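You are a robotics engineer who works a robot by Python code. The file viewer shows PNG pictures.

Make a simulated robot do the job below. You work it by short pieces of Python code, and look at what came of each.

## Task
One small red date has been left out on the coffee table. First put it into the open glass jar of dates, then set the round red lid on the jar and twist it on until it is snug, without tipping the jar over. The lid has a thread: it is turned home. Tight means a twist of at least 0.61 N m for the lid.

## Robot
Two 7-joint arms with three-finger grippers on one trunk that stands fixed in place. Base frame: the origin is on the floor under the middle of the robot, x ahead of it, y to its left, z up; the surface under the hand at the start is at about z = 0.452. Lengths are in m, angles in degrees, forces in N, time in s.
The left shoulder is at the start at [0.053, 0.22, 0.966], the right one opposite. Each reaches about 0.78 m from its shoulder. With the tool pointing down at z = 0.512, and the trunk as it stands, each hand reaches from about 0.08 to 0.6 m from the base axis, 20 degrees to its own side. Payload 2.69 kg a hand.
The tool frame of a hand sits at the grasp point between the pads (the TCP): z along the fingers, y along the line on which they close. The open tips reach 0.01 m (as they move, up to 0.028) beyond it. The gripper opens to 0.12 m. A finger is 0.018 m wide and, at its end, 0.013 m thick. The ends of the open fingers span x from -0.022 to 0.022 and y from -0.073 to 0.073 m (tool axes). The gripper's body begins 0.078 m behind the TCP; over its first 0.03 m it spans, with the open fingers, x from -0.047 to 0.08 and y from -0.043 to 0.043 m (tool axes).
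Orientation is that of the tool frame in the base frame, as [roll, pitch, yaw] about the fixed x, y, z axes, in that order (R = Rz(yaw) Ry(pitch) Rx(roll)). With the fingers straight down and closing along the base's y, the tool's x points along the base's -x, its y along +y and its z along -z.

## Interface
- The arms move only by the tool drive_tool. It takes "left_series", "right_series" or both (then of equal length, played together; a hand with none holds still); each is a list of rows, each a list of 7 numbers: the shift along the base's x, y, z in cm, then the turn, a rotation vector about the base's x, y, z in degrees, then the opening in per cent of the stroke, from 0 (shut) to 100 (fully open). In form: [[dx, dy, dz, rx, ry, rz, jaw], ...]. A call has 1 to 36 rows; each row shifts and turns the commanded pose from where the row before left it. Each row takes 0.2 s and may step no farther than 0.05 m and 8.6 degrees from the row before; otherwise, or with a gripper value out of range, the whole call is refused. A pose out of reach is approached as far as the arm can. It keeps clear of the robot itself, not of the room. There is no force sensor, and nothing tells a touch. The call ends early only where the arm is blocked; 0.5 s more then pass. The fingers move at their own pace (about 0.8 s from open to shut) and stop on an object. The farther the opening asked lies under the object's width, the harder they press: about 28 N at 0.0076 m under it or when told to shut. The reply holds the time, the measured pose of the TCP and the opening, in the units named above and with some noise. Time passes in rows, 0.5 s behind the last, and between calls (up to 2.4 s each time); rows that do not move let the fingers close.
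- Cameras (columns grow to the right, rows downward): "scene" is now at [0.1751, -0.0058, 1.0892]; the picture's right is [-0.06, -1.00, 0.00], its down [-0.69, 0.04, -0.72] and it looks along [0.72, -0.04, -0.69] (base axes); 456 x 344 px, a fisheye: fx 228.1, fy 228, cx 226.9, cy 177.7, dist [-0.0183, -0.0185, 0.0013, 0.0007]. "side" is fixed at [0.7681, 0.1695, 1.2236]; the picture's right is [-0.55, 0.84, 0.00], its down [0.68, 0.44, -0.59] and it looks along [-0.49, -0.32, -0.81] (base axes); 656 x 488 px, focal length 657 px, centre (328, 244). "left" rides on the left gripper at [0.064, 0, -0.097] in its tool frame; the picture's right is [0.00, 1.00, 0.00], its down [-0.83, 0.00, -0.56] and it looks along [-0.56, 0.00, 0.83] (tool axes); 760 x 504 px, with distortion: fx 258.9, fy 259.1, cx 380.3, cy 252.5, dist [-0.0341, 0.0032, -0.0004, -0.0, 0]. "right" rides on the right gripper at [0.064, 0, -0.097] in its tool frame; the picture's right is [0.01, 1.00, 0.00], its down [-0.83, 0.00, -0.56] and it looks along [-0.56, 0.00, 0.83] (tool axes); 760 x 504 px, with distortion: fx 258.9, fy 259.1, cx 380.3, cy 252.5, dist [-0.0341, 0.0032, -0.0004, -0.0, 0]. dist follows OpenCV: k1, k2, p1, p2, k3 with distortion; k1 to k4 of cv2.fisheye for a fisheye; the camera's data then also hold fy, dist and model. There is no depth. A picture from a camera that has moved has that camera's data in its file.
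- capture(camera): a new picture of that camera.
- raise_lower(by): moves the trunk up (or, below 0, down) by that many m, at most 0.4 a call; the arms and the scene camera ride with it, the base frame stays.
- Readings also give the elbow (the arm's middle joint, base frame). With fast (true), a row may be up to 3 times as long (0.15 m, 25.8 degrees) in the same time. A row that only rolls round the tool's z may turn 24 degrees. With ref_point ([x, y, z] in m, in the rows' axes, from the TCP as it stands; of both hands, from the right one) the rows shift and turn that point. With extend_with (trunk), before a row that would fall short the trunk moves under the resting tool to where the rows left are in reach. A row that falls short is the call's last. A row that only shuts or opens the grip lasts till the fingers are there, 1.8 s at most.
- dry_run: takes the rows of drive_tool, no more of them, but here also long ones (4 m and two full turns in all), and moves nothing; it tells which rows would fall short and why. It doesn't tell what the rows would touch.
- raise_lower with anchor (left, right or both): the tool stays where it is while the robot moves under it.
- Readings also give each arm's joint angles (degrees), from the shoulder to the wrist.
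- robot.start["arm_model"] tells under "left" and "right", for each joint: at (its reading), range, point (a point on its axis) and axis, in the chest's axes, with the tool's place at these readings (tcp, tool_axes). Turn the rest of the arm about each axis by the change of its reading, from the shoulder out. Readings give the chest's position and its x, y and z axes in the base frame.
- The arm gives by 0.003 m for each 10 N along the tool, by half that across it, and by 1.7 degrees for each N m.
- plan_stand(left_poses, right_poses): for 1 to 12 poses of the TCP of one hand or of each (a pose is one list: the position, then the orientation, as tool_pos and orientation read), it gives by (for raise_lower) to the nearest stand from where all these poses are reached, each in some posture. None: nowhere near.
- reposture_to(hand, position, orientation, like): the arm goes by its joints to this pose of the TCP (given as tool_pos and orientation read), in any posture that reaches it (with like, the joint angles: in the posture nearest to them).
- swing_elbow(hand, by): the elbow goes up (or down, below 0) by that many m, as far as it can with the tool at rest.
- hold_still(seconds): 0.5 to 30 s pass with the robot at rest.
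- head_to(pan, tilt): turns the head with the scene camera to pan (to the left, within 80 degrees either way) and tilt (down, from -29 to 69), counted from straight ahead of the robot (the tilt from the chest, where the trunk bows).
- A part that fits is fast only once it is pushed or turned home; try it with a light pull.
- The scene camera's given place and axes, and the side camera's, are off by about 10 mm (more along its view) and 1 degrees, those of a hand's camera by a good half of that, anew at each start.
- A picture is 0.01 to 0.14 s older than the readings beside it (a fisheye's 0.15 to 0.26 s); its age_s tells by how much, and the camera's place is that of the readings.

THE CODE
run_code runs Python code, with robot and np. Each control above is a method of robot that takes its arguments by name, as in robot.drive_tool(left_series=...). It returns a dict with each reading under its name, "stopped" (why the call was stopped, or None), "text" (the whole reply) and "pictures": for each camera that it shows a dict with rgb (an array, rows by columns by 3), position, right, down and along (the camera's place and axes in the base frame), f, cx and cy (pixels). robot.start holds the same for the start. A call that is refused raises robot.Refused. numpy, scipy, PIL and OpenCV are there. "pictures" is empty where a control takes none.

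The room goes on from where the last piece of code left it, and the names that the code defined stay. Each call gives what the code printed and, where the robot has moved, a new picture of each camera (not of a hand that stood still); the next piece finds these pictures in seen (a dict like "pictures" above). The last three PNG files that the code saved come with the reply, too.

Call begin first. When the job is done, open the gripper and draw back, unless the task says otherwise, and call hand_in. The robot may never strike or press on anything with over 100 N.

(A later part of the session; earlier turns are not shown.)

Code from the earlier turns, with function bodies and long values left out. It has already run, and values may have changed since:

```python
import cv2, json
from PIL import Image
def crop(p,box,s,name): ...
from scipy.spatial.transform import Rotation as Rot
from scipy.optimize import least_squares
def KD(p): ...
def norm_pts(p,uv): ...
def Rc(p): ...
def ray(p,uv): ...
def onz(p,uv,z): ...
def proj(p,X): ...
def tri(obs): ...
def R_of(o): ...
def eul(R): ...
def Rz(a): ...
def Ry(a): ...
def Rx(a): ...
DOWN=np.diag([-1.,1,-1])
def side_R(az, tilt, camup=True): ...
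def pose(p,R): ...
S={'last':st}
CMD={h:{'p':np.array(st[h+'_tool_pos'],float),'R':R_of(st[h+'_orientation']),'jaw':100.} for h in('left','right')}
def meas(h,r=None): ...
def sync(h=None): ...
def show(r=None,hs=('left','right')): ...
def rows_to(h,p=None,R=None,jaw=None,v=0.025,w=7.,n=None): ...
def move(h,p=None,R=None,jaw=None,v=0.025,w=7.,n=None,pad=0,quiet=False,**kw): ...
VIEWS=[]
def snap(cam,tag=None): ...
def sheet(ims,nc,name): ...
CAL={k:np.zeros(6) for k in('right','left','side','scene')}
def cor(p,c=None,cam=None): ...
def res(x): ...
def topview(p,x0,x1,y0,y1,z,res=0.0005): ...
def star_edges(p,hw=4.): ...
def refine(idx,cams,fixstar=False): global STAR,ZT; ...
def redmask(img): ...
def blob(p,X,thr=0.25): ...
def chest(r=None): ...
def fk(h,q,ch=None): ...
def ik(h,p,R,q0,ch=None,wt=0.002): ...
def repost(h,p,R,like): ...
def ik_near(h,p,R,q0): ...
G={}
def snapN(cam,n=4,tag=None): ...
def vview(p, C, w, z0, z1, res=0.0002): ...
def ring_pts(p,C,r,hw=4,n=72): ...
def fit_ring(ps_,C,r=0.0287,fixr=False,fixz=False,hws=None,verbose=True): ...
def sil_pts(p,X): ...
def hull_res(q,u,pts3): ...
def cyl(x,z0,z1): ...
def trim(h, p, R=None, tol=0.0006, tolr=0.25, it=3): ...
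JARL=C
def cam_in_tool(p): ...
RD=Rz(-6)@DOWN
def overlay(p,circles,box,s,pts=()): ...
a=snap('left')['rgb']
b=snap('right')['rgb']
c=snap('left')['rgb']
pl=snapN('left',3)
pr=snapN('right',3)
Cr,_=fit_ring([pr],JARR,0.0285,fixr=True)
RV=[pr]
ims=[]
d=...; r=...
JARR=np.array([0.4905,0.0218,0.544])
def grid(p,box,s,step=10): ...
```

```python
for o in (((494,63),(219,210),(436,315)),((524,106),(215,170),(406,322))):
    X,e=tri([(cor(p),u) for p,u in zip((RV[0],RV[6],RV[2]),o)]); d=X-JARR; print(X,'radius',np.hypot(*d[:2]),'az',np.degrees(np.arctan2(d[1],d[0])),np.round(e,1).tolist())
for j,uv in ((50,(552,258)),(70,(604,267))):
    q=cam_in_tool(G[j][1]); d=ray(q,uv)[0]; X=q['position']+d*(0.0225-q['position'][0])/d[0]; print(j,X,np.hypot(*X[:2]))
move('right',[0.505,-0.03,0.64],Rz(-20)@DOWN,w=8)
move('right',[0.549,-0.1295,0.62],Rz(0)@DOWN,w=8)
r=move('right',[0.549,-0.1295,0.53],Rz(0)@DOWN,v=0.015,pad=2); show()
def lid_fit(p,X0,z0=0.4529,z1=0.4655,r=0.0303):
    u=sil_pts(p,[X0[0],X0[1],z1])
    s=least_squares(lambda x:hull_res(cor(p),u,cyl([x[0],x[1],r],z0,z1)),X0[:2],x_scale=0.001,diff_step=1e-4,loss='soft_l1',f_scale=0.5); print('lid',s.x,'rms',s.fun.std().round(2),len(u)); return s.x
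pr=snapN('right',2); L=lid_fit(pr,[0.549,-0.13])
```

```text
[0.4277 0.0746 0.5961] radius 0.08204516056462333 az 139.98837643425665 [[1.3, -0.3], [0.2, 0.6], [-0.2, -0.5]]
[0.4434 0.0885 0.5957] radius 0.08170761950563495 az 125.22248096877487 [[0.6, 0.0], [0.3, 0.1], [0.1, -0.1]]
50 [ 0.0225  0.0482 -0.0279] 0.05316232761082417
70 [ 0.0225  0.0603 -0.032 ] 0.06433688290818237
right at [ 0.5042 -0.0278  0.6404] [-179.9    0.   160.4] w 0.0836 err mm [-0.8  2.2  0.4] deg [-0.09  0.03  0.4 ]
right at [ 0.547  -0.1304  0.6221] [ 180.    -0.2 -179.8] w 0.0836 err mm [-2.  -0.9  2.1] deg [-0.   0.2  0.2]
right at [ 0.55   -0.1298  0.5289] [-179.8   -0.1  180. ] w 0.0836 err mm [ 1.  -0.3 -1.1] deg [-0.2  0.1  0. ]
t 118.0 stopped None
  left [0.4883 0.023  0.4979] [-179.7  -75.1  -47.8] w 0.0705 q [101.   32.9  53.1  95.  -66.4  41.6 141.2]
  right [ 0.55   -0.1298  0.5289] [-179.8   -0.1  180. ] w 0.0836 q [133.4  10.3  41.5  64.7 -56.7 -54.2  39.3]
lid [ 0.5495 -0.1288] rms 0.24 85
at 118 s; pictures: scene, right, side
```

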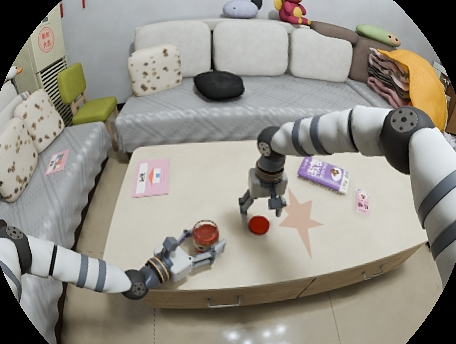

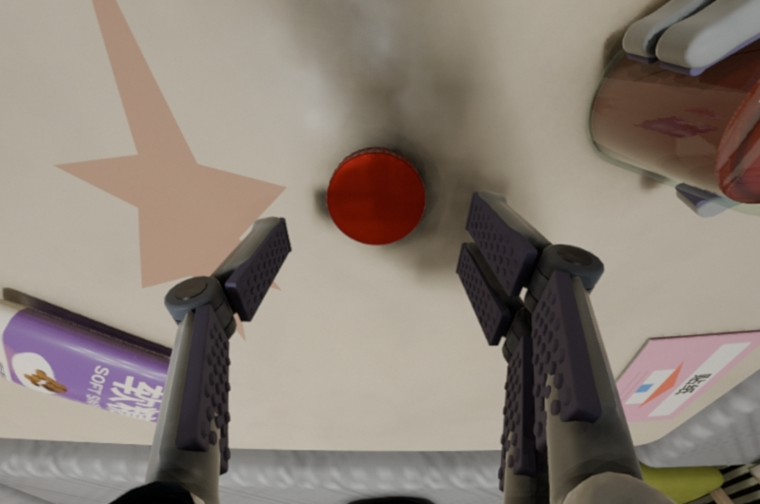

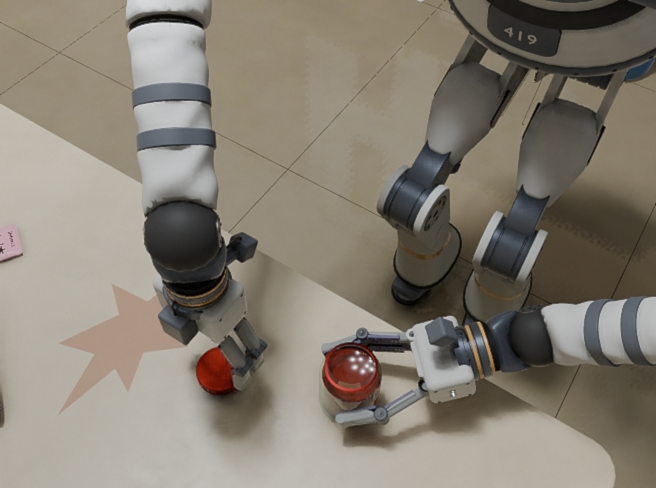

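```python
move('right',[0.549,-0.129,0.487],DOWN,jaw=63,v=0.008,pad=1)
trim('right',[*L,0.485],DOWN)
pr=snapN('right',2); L2=lid_fit(pr,L); mp,mR=meas('right'); print('lid in tool',(np.r_[L2,0.4655]-mp)@mR)
u=sil_pts(pr,[*L2,0.4655])
s=least_squares(lambda x:hull_res(cor(pr),u,cyl([x[0],x[1],0.0303],x[2]-0.0126,x[2])),[*L2,0.4655],x_scale=0.001,diff_step=1e-4,loss='soft_l1',f_scale=0.5); print(s.x,s.fun.std())
Image.fromarray(overlay(pr,[([*L2,0.4655],0.0303,(0,255,0)),([*L2,0.4529],0.0303,(0,255,255))],(280,140,490,330),5)).save('a.png')
```

```text
right at [ 0.5494 -0.1292  0.4871] [-179.8   -0.1  180. ] w 0.0757 err mm [ 0.4 -0.2  0.1] deg [-0.2  0.1  0. ]
right trimmed [ 0.5485 -0.1294  0.4843] err [-1.  -0.6 -0.7] [ 0.4 -0.4  0. ]
lid [ 0.5495 -0.1289] rms 0.24 91
lid in tool [-0.0009  0.0004  0.0188]
[ 0.5493 -0.1288  0.4657] 0.22737774337197927
at 122 s; pictures: scene, right, side, a.png
```

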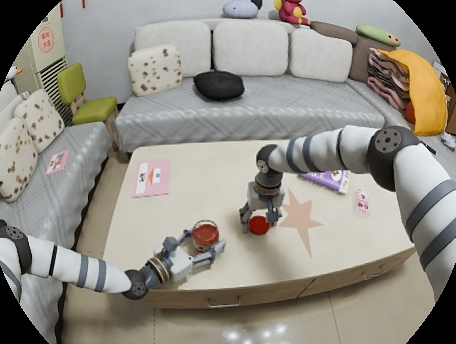

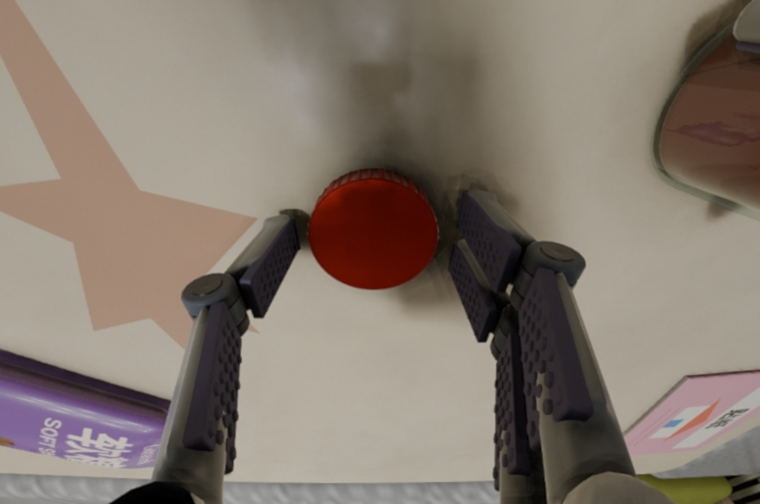

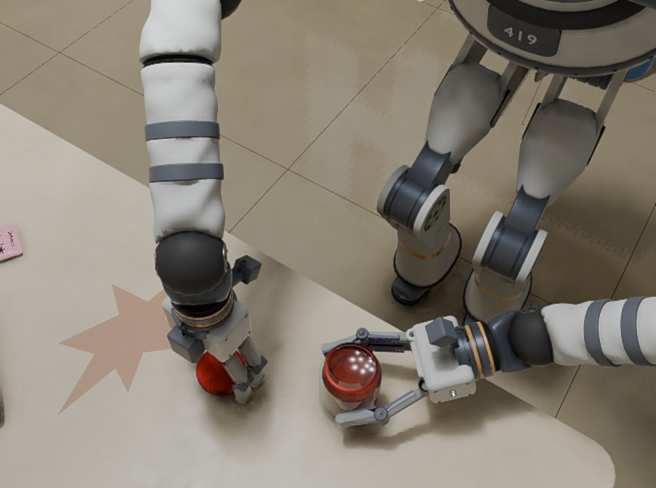

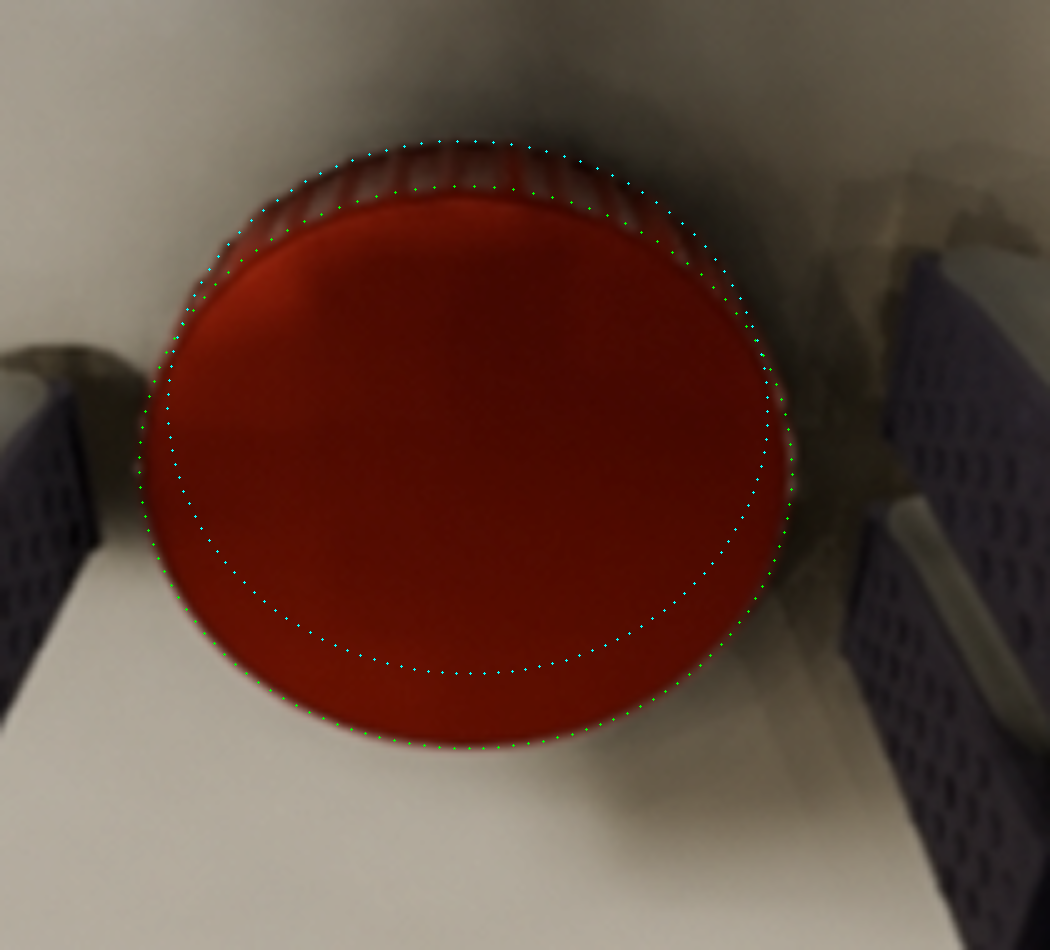

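```python
def fresh():
    r=robot.hold_still(seconds=0.5); S['last']=r; return r
for k in range(3):
    fresh(); print(S['last']['right_tool_pos'],S['last']['right_orientation'])
pr=snapN('right',2); mp,mR=meas('right'); print((pr['position']-mp)@mR, Rc(pr).T@mR)
print([((v['position']-meas('right',v['read'])[0])@meas('right',v['read'])[1]*1000).round(1).tolist() for v in VIEWS if v['cam']=='right'][-12:])
L2=lid_fit(pr,L); print('lid in tool',(np.r_[L2,0.4655]-mp)@mR)
```

```text
[0.5485, -0.1296, 0.4845] [179.6, 0.4, -180.0]
[0.5485, -0.1297, 0.4844] [179.6, 0.4, -180.0]
[0.5484, -0.1297, 0.4844] [179.6, 0.4, -180.0]
[ 0.0644  0.0018 -0.0967] [[ 0.0059  1.      0.0031]
 [-0.8311  0.0066 -0.5561]
 [-0.5561  0.0007  0.8311]]
[[64.0, 0.6, -96.0], [65.3, 0.8, -97.0], [65.1, -0.5, -96.6], [63.4, 0.9, -96.8], [62.8, 0.8, -98.4], [63.9, 0.9, -96.0], [65.3, -1.9, -97.9], [63.7, -1.3, -96.5], [63.8, -1.2, -96.8], [65.8, 1.1, -97.1], [64.5, 1.8, -96.7], [64.4, 1.8, -96.7]]
lid [ 0.5494 -0.129 ] rms 0.21 88
lid in tool [-0.0009  0.0006  0.0189]
at 123 s; pictures: scene, side
```

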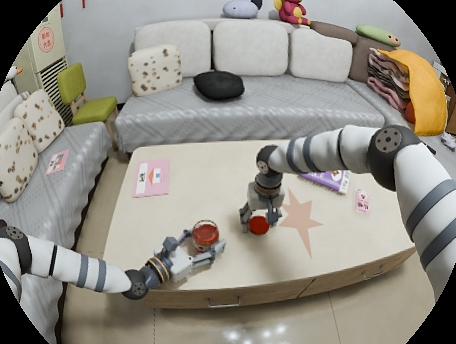

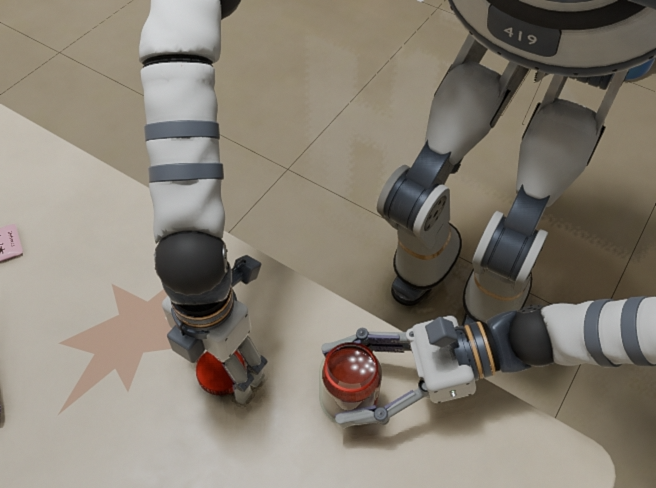

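```python
MOUNT={}
for h in('right','left'):
    vs=[v for v in VIEWS if v['cam']==h]
    Rm=Rot.from_matrix([meas(h,v['read'])[1].T@Rc(v) for v in vs]).mean().as_matrix(); MOUNT[h]=Rm; print(h,Rm.T)
def toolcam(p,h=None):
    h=h or p['cam']; q=dict(p); q['position']=np.array([0.064,0,-0.097]); q['right'],q['down'],q['along']=MOUNT[h].T
    return cor(q,CAL[h])
def campose(p,h=None):
    h=h or p['cam']; R=Rc(p)@MOUNT[h].T; return p['position']-R@np.array([0.064,0,-0.097]),R
def lid_in_tool(p,ztop=0.018,free=True):
    q=toolcam(p); X=np.array([0,0,ztop]); pw=dict(p); pw['position']=np.array([0.064,0,-0.097]); pw['right'],pw['down'],pw['along']=MOUNT['right'].T
    u=sil_pts(pw,X)
    s=least_squares(lambda x:hull_res(q,u,cyl([x[0]-1,x[1]-1,0.0303],x[2]-1+0.0126,x[2]-1)),X+1,x_scale=0.001,diff_step=5e-5,loss='soft_l1',f_scale=0.5)
    print('lid top centre in tool mm',((s.x-1)*1000).round(2),'rms',s.fun.std().round(2),len(u)); return s.x-1
lt=lid_in_tool(pr)
print('cmd',CMD['right']['p'],eul(CMD['right']['R']))
print('cam-derived',campose(pr)[0],eul(campose(pr)[1]))
```

```text
right [[ 0.0046  1.      0.0003]
 [-0.8313  0.004  -0.5558]
 [-0.5558  0.0023  0.8313]]
left [[-0.0045  1.     -0.0007]
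 [-0.8315 -0.0041 -0.5555]
 [-0.5555 -0.0019  0.8315]]
lid top centre in tool mm [-1.16 -0.95 18.71] rms 0.19 88
cmd [ 0.5486 -0.1294  0.4839] [ 179.9201    0.2396 -179.9197]
cam-derived [ 0.548  -0.1281  0.4842] [ 179.7623    0.4229 -179.9287]
at 123 s; pictures: none, as the robot has not moved
```

```python
move('right',[0.5494,-0.1304,0.4807],DOWN,v=0.002,pad=2)
pr=snapN('right',2); lt=lid_in_tool(pr)
if np.hypot(*lt[:2])<0.0015:
    move('right',jaw=54,n=1); move('right',jaw=49,n=1); move('right',jaw=38,n=1,pad=2)
    pr=snapN('right',2); lt=lid_in_tool(pr,0.015)
    move('right',CMD['right']['p']+[0,0,0.03],v=0.006,pad=2)
    pr=snapN('right',2); lt=lid_in_tool(pr,0.015)
crop(pr,(280,150,490,340),5,'a.png')
```

```text
right at [ 0.5504 -0.1297  0.4805] [-179.8   -0.1 -179.9] w 0.0757 err mm [ 1.   0.7 -0.2] deg [-0.2  0.1  0.1]
lid top centre in tool mm [ 0.36 -0.14 14.62] rms 0.23 92
right at [ 0.5505 -0.1297  0.4805] [-179.8   -0.1 -179.9] w 0.0649 err mm [ 1.1  0.7 -0.2] deg [-0.2  0.1  0.1]
right at [ 0.5506 -0.1297  0.4803] [-179.8   -0.1 -179.9] w 0.06 err mm [ 1.2  0.7 -0.4] deg [-0.2  0.1  0.1]
right at [ 0.5506 -0.1297  0.4802] [-179.8   -0.1 -179.9] w 0.06 err mm [ 1.2  0.7 -0.5] deg [-0.2  0.1  0.1]
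lid top centre in tool mm [ 0.44  0.33 14.25] rms 0.31 83
right at [ 0.5479 -0.1322  0.5105] [-179.8   -0.2 -179.9] w 0.06 err mm [-1.5 -1.8 -0.2] deg [-0.2  0.2  0.1]
lid top centre in tool mm [-0.11  0.19 14.87] rms 1.97 96
at 128 s; pictures: scene, right, side, a.png
```

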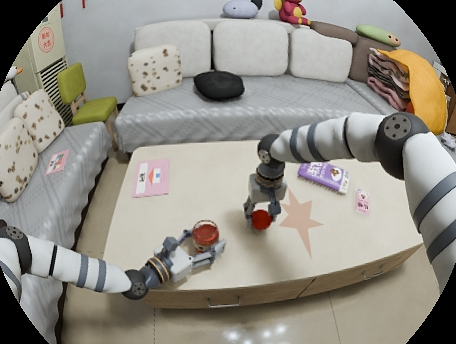

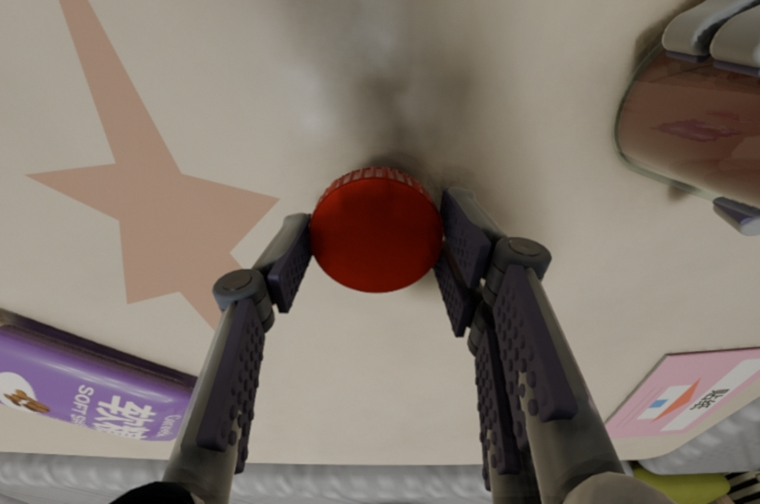

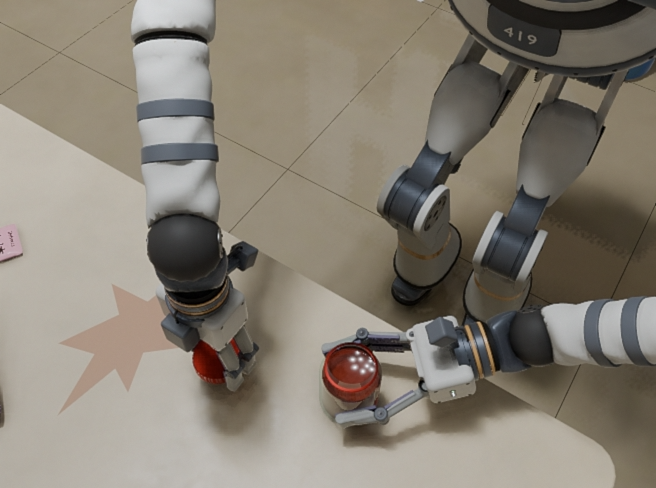

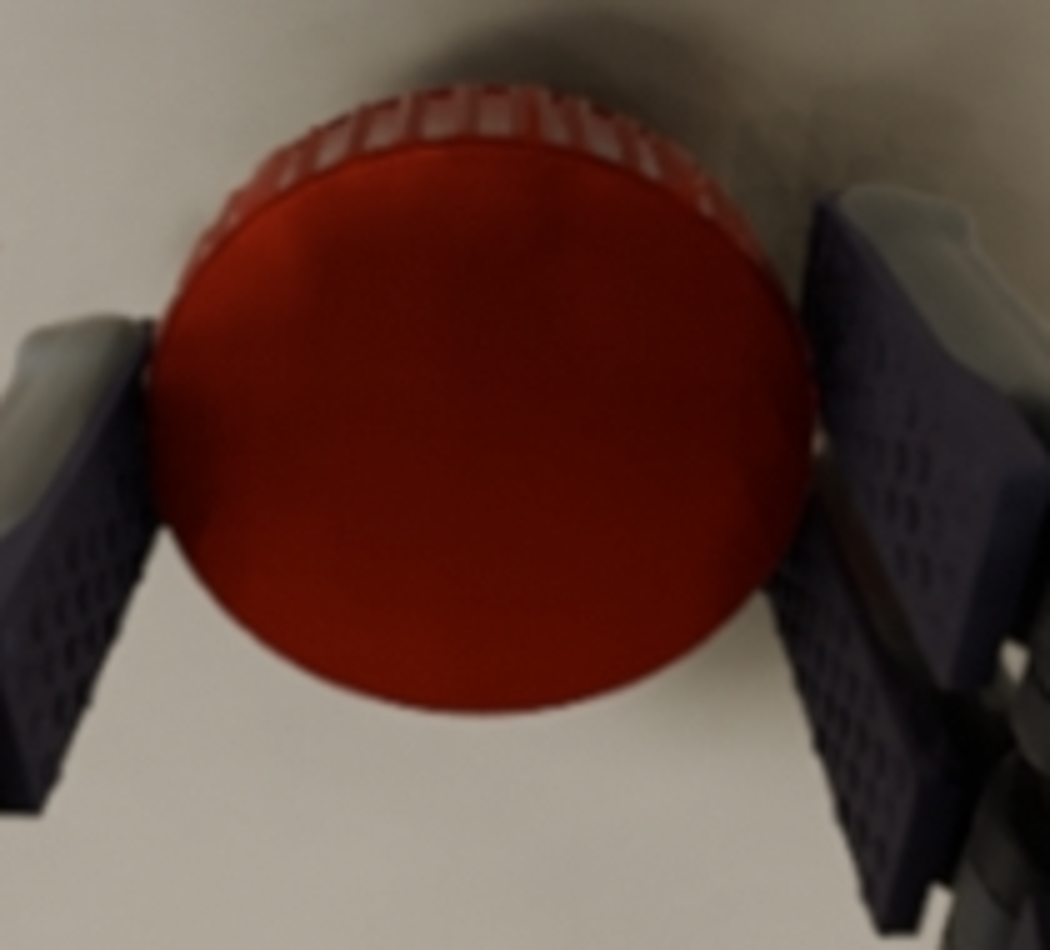

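```python
AX=np.array([0.4905,0.0215]); YAW=[0.]
move('right',[0.549,-0.13,0.63],DOWN,v=0.02)
move('right',[*AX,0.63],Rz(60)@DOWN,v=0.015)
rows,_,_,_=rows_to('right',[*AX,0.62],Rz(195)@DOWN,w=8); print(robot.dry_run(right_series=rows+[[0,0,-4.5,0,0,0,38]])['text'])
r=move('right',[*AX,0.62],Rz(195)@DOWN,w=8,pad=1); YAW[0]=195; print(r['text'])
r=move('right',[*AX,0.595],v=0.006,pad=2)
pl=snapN('left',3); pr=snapN('right',2)
Image.fromarray(vview(pl,JARL,0.05,0.51,0.59,0.0001)).save('a.png'); crop(pr,(280,110,490,320),5,'b.png')
```

```text
right at [ 0.5489 -0.1281  0.6273] [-179.8   -0.2 -179.9] w 0.06 err mm [-0.1  1.9 -2.7] deg [-0.2  0.2  0.1]
right at [0.4905 0.0231 0.631 ] [-179.8   -0.2 -119.9] w 0.06 err mm [0.  1.6 1. ] deg [-0.27 -0.07  0.1 ]
every row is in reach
right at [0.4897 0.0207 0.62  ] [-179.9    0.1   14.6] w 0.06 err mm [-0.8 -0.8  0. ] deg [ 0.07  0.12 -0.4 ]
time_s: 136.6
left_tool_pos: [0.4882, 0.0231, 0.4979]
left_orientation: [-179.7, -75.1, -47.8]
left_width: 0.0705
left_joint angles: [102.2, 33.7, 53.2, 96.7, -65.2, 41.4, 139.8]
left_elbow: [0.2991, 0.3623, 0.7494]
right_tool_pos: [0.4897, 0.0207, 0.62]
right_orientation: [-179.9, 0.1, 14.6]
right_width: 0.06
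right_joint angles: [136.0, 1.9, 67.7, 72.5, -72.2, -73.1, -129.0]
right_elbow: [0.3598, -0.2028, 0.9105]
right joints allow a turn about the tool's z of: [330.0, -40.0]
trunk travel left (down, up): [-0.236, 0.202]
chest position: [0.0549, 0.0014, 0.8765]
chest axes: [[0.8195, 0.0, -0.5731], [0.0, 1.0, 0.0], [0.5731, 0.0, 0.8195]]
head pan, tilt: [-3.6, 43.6]
right at [0.4919 0.0225 0.5944] [-179.9    0.1   14.6] w 0.06 err mm [ 1.4  1.  -0.6] deg [ 0.07  0.12 -0.4 ]
at 138 s; pictures: scene, right, side, a.png, b.png
```

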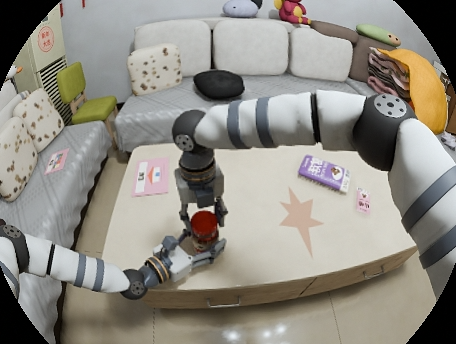

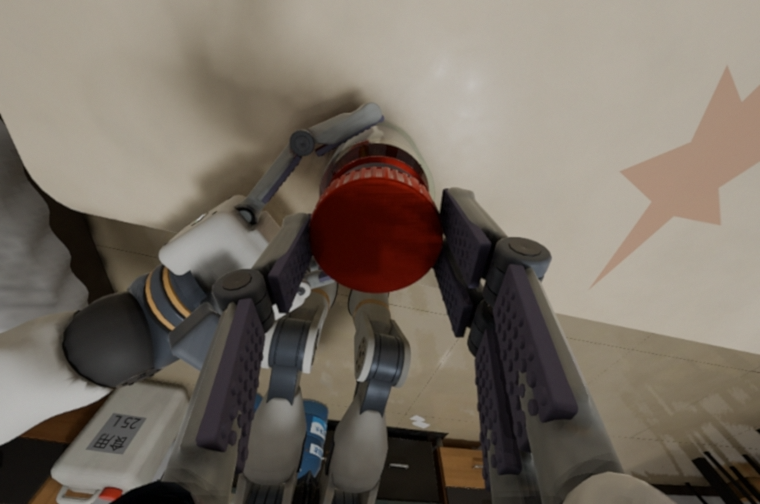

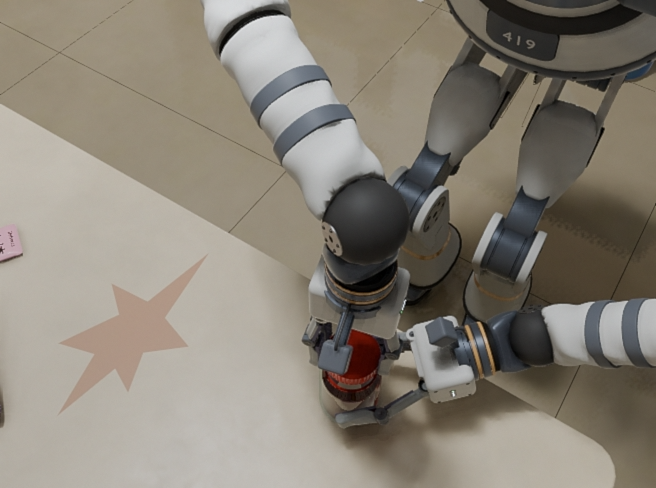

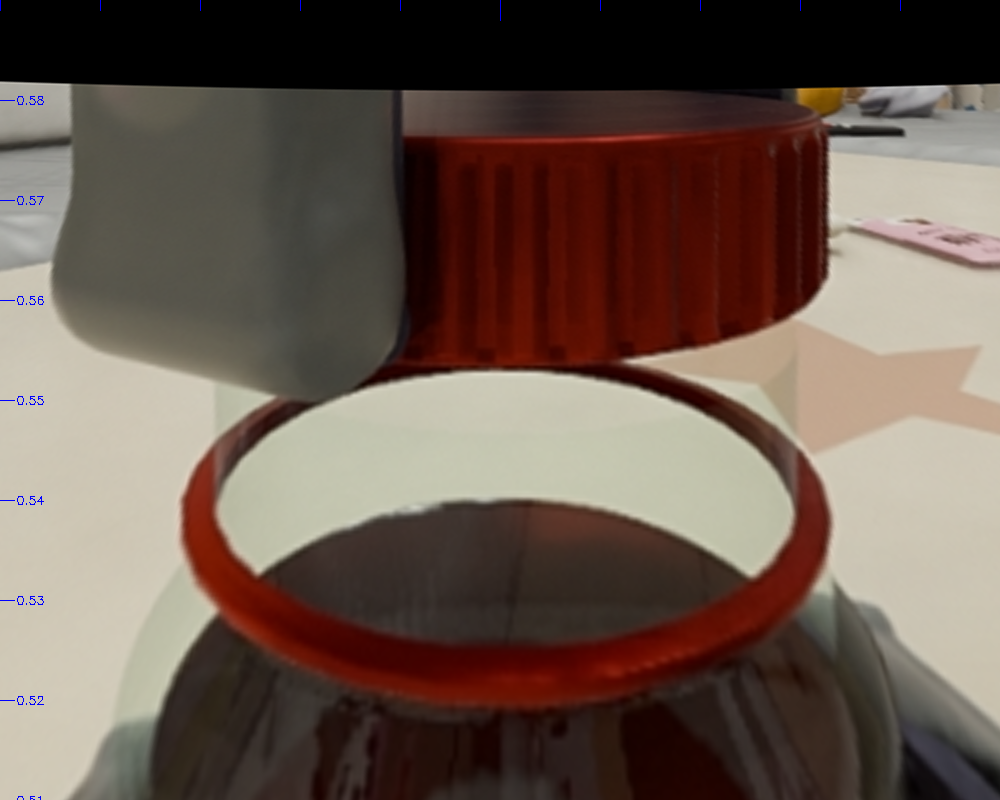

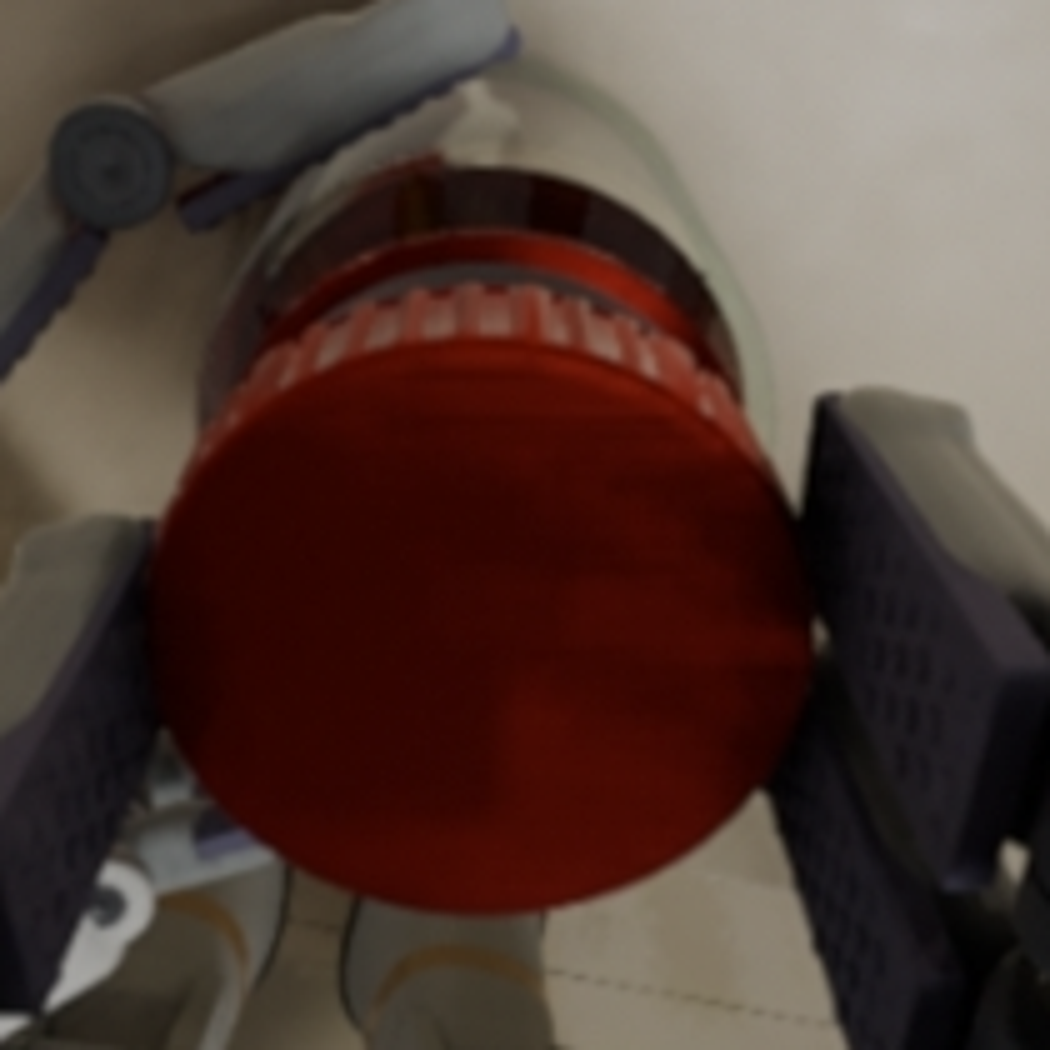

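```python
def overlay_q(q,circles,box,s,gam=1.0):
    im=cv2.resize(q['rgb'][box[1]:box[3],box[0]:box[2]],None,fx=s,fy=s,interpolation=cv2.INTER_CUBIC); th=np.linspace(0,2*np.pi,120)
    im=np.clip((im/255.)**gam*255,0,255).astype(np.uint8)
    for C,r,col in circles:
        u=(proj(q,np.array(C)+r*np.c_[np.cos(th),np.sin(th),0*th])-box[:2]+0.5)*s
        for a in u: cv2.circle(im,tuple(a.round().astype(int)),1,col,-1)
    return im
Image.fromarray(overlay_q(toolcam(pr),[([0.0004,0.0003,0.051],0.030,(0,255,0)),([0.0004,0.0003,0.0272],0.0303,(0,255,255))],(310,135,450,225),8,0.7)).save('a.png')
Cl,_=fit_ring([pl],JARL,0.0285,fixr=True)
Image.fromarray(overlay_q(cor(pl),[(Cl,0.0285,(0,255,0)),([*Cl[:2],0.5678],0.0303,(0,255,255)),([*Cl[:2],0.5805],0.0303,(0,255,255)),([*Cl[:2],0.557],0.0272,(255,0,255))],(260,0,500,210),5,0.8)).save('b.png')
```

```text
ring [0.4918 0.0183 0.5438] 0.0285 n [36] rms 0.47
at 138 s; pictures: a.png, b.png
```

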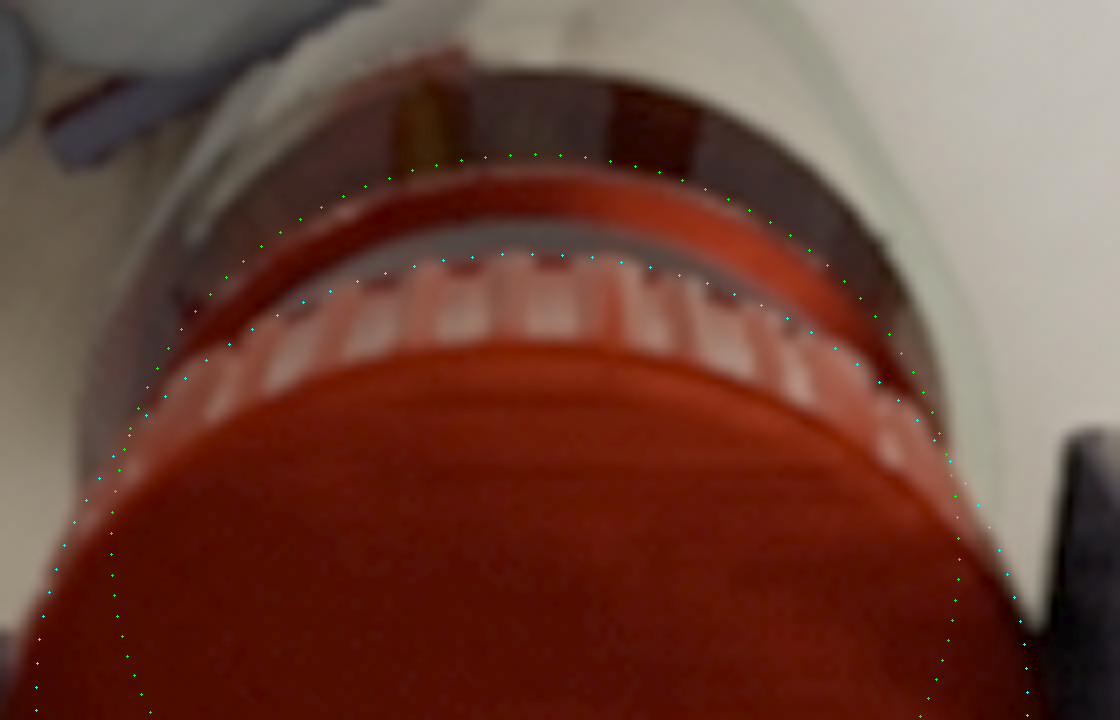

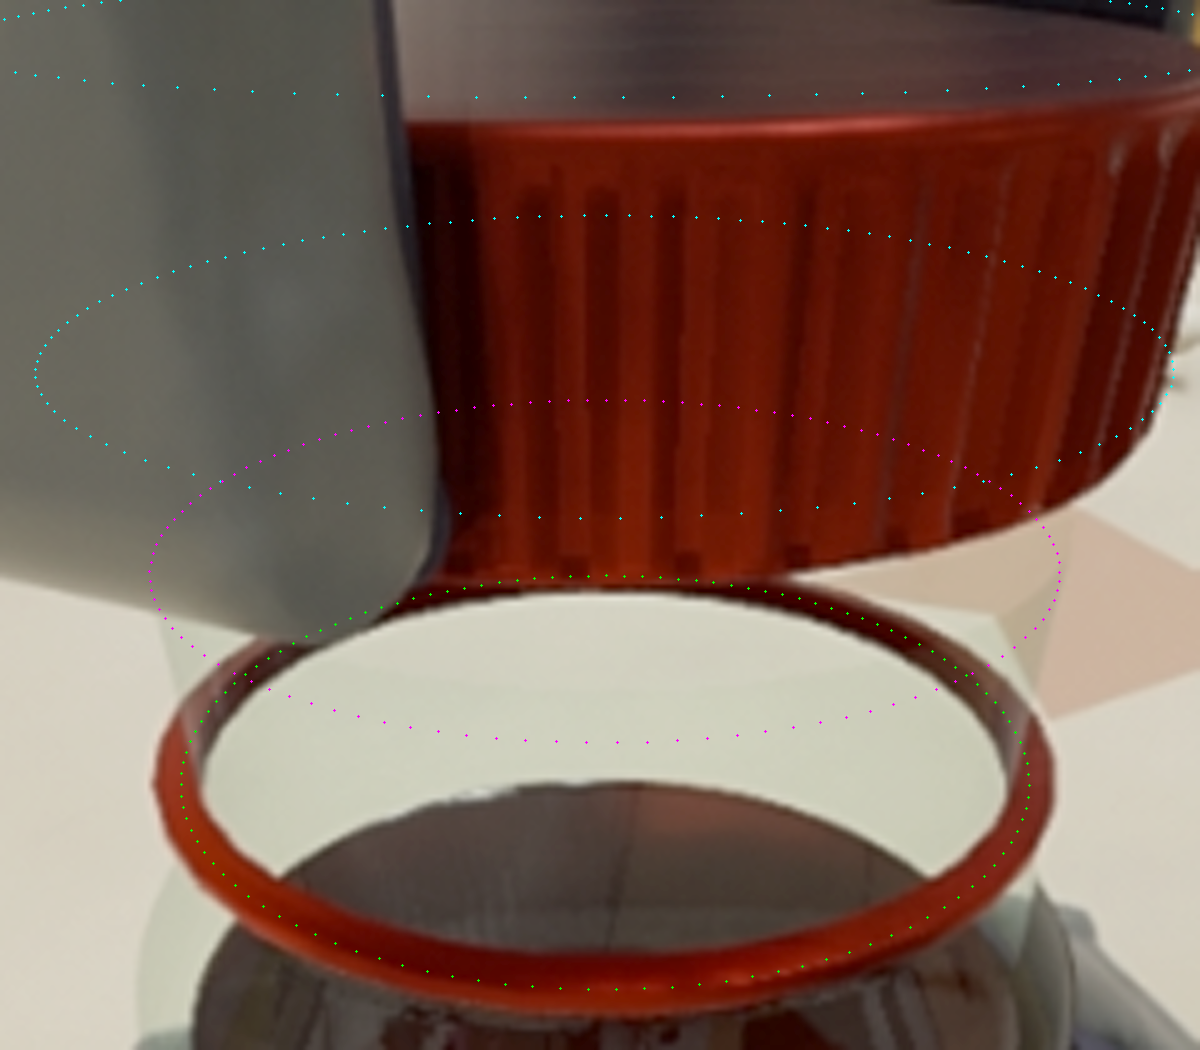

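```python
QL=cor(pl); CJ=Cl.copy()
dcam=np.r_[QL['position'][:2]-CJ[:2],0]; dcam/=np.linalg.norm(dcam); A0=np.arctan2(dcam[1],dcam[0])
def unwrap(p,r=0.0303,z0=0.535,z1=0.583,span=60,res=0.0001):
    an=A0+np.radians(np.arange(-span,span,0.2)); zs=np.arange(z1,z0,-res); Z,A=np.meshgrid(zs,an,indexing='ij')
    uv=proj(QL,np.c_[CJ[0]+r*np.cos(A.ravel()),CJ[1]+r*np.sin(A.ravel()),Z.ravel()]).reshape(*Z.shape,2).astype(np.float32)
    return cv2.remap(p['rgb'],uv[...,0],uv[...,1],cv2.INTER_CUBIC),zs
def lid_bottom(p,cols=(330,420)):
    im,zs=unwrap(p); rm=redmask(im)[:,cols[0]:cols[1]]; f=im[:,cols[0]:cols[1],1].astype(float); out=[]
    for c in range(0,rm.shape[1],6):
        v=f[:,c]; k=[i for i in range(30,len(v)) if v[i]>95 and rm[i-12,c]>0.35 and (rm[max(0,i-70):i-12,c]>0.3).all()]
        if k: out.append(zs[k[0]])
    return np.median(out) if out else np.nan
print(lid_bottom(pl)); ims=[unwrap(pl)[0]]
for z in (0.591,0.588,0.585,0.582):
    r=move('right',[*AX,z],v=0.002,pad=1); p=snap('left'); zb=lid_bottom(p); ims.append(unwrap(p)[0]); print('cmd',z,'lid bottom',round(zb,4),'diff',round(z-zb,4))
    if z-zb<0.0275: break
sheet(ims,3,'a.png'); Image.fromarray(p['rgb']).save('b.png')
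```

```text
0.565000000000002
right at [0.4906 0.0216 0.5891] [-179.9    0.1   14.6] w 0.06 err mm [ 0.1  0.1 -1.9] deg [ 0.07  0.12 -0.4 ]
cmd 0.591 lid bottom 0.5617 diff 0.0293
right at [0.4908 0.0206 0.5866] [-179.9    0.1   14.6] w 0.06 err mm [ 0.3 -0.9 -1.4] deg [ 0.07  0.12 -0.4 ]
cmd 0.588 lid bottom 0.5596 diff 0.0284
right at [0.4905 0.0222 0.5842] [-179.9    0.    14.6] w 0.06 err mm [ 0.   0.7 -0.8] deg [ 0.1   0.03 -0.4 ]
cmd 0.585 lid bottom 0.5562 diff 0.0288
right at [0.4892 0.0218 0.5812] [-179.9    0.    14.6] w 0.06 err mm [-1.3  0.3 -0.8] deg [ 0.1   0.03 -0.4 ]
cmd 0.582 lid bottom nan diff nan
at 141 s; pictures: scene, right, side, a.png, b.png
```

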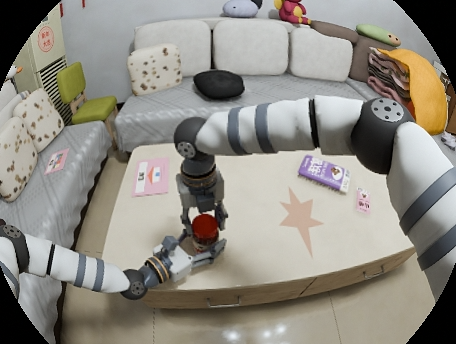

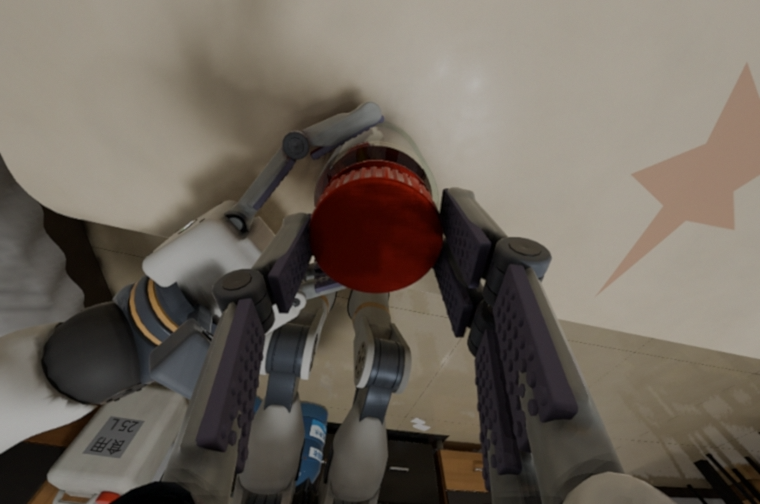

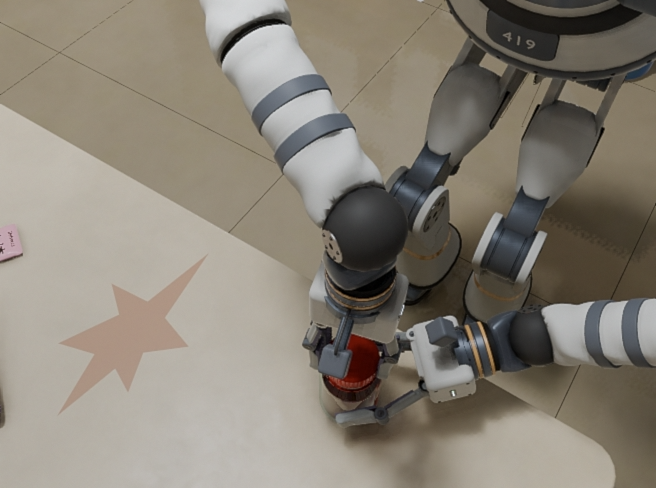

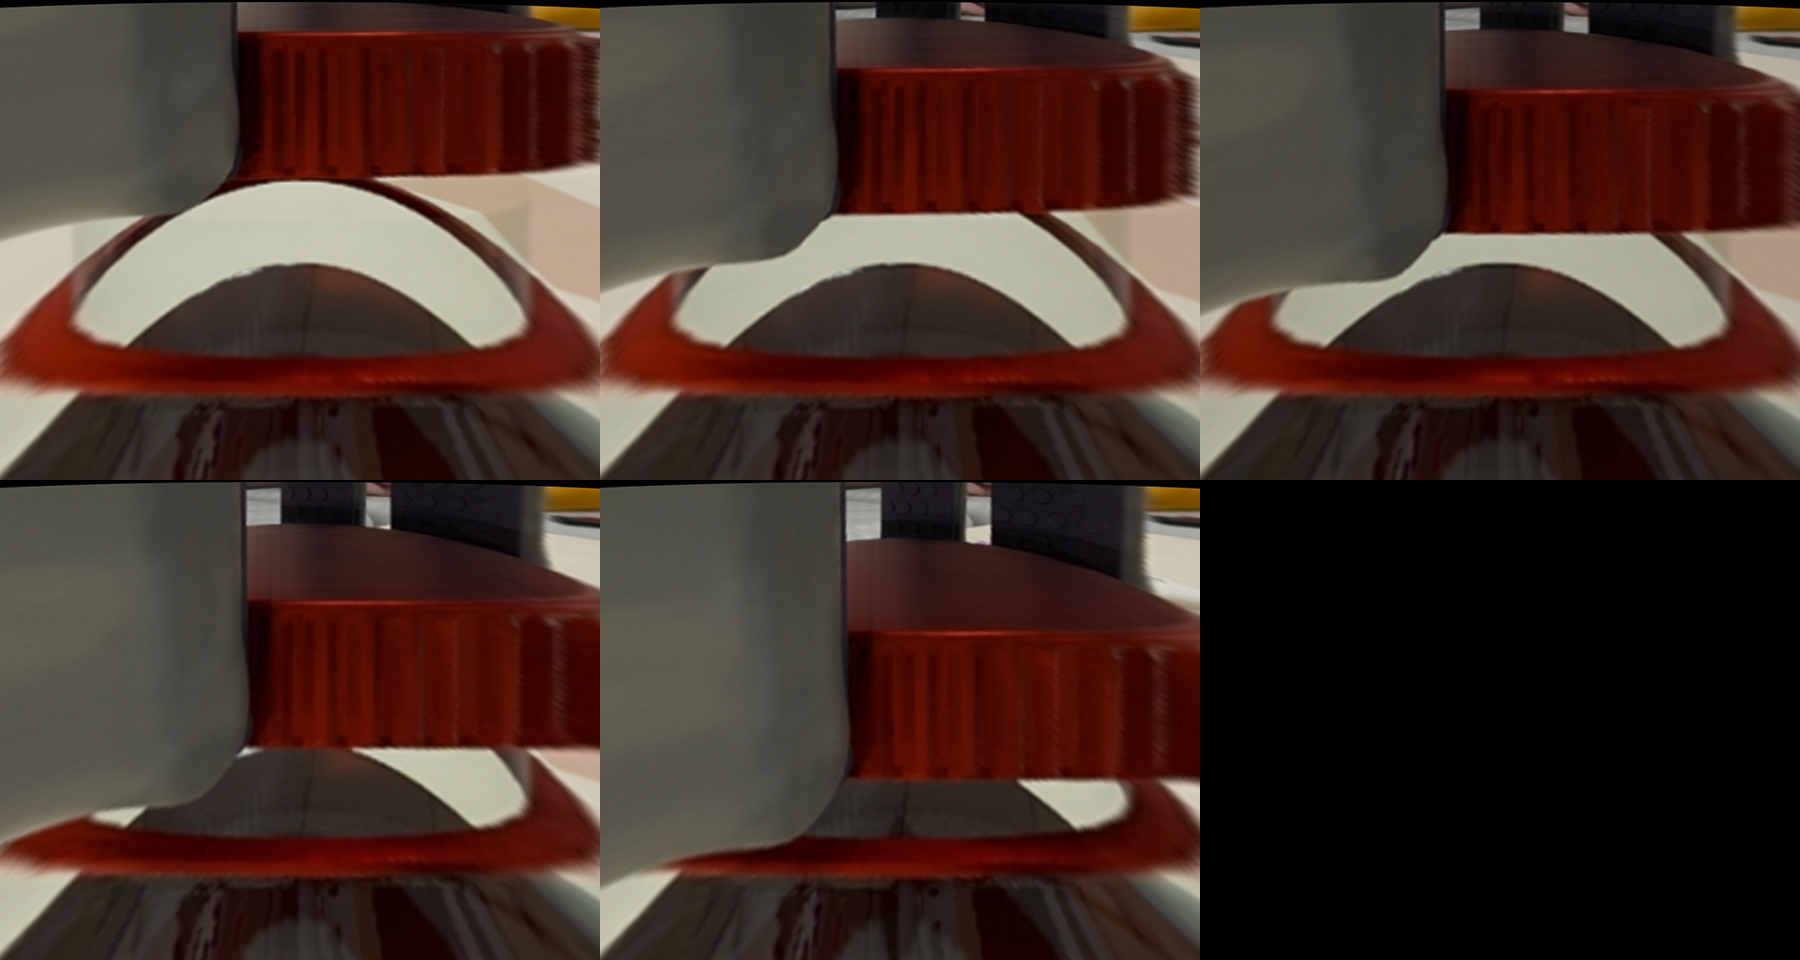

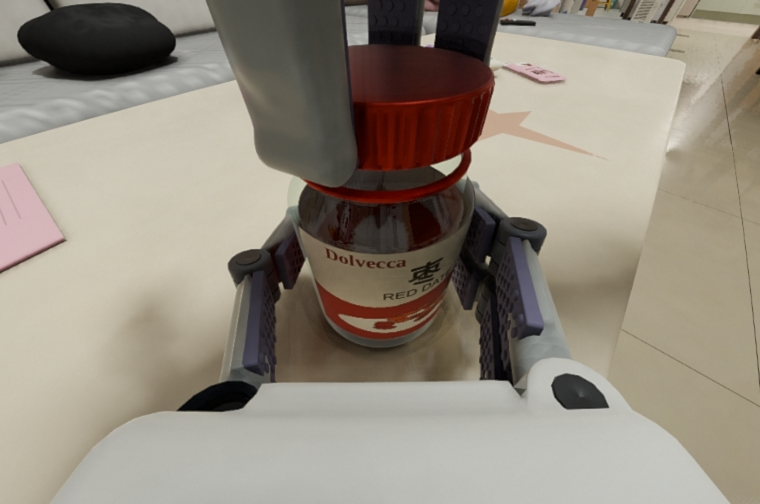

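```python
def lid_bottom(p,cols=(270,430)):
    im,zs=unwrap(p); rm=redmask(im); out=[]
    for c in range(cols[0],cols[1],5):
        v=rm[:,c-2:c+3].mean(1); ok=v>0.45; i=0; 
        while i<len(v):
            if ok[i]:
                j=i
                while j<len(v) and ok[j]: j+=1
                if j-i>90: out.append(zs[min(j,len(v)-1)]); break
                i=j
            else: i+=1
    return np.median(out) if out else np.nan
print(lid_bottom(p)); ims=[unwrap(p)[0]]
for z in (0.5805,0.579,0.5775,0.576):
    r=move('right',[*AX,z],v=0.002,pad=2); p=snap('left'); zb=lid_bottom(p); ims.append(unwrap(p)[0]); print('cmd',z,'lid bottom',round(zb,4),'diff',round(z-zb,4))
    if not z-zb>0.0275: break
sheet(ims,3,'a.png')
```

```text
0.5531000000000033
right at [0.4898 0.0222 0.579 ] [180.    0.1  14.6] w 0.06 err mm [-0.7  0.7 -1.5] deg [-0.03  0.1  -0.4 ]
cmd 0.5805 lid bottom 0.5515 diff 0.029
right at [0.4897 0.0219 0.5789] [180.    0.1  14.6] w 0.06 err mm [-0.8  0.4 -0.1] deg [-0.03  0.1  -0.4 ]
cmd 0.579 lid bottom 0.5515 diff 0.0275
at 143 s; pictures: scene, side, a.png
```

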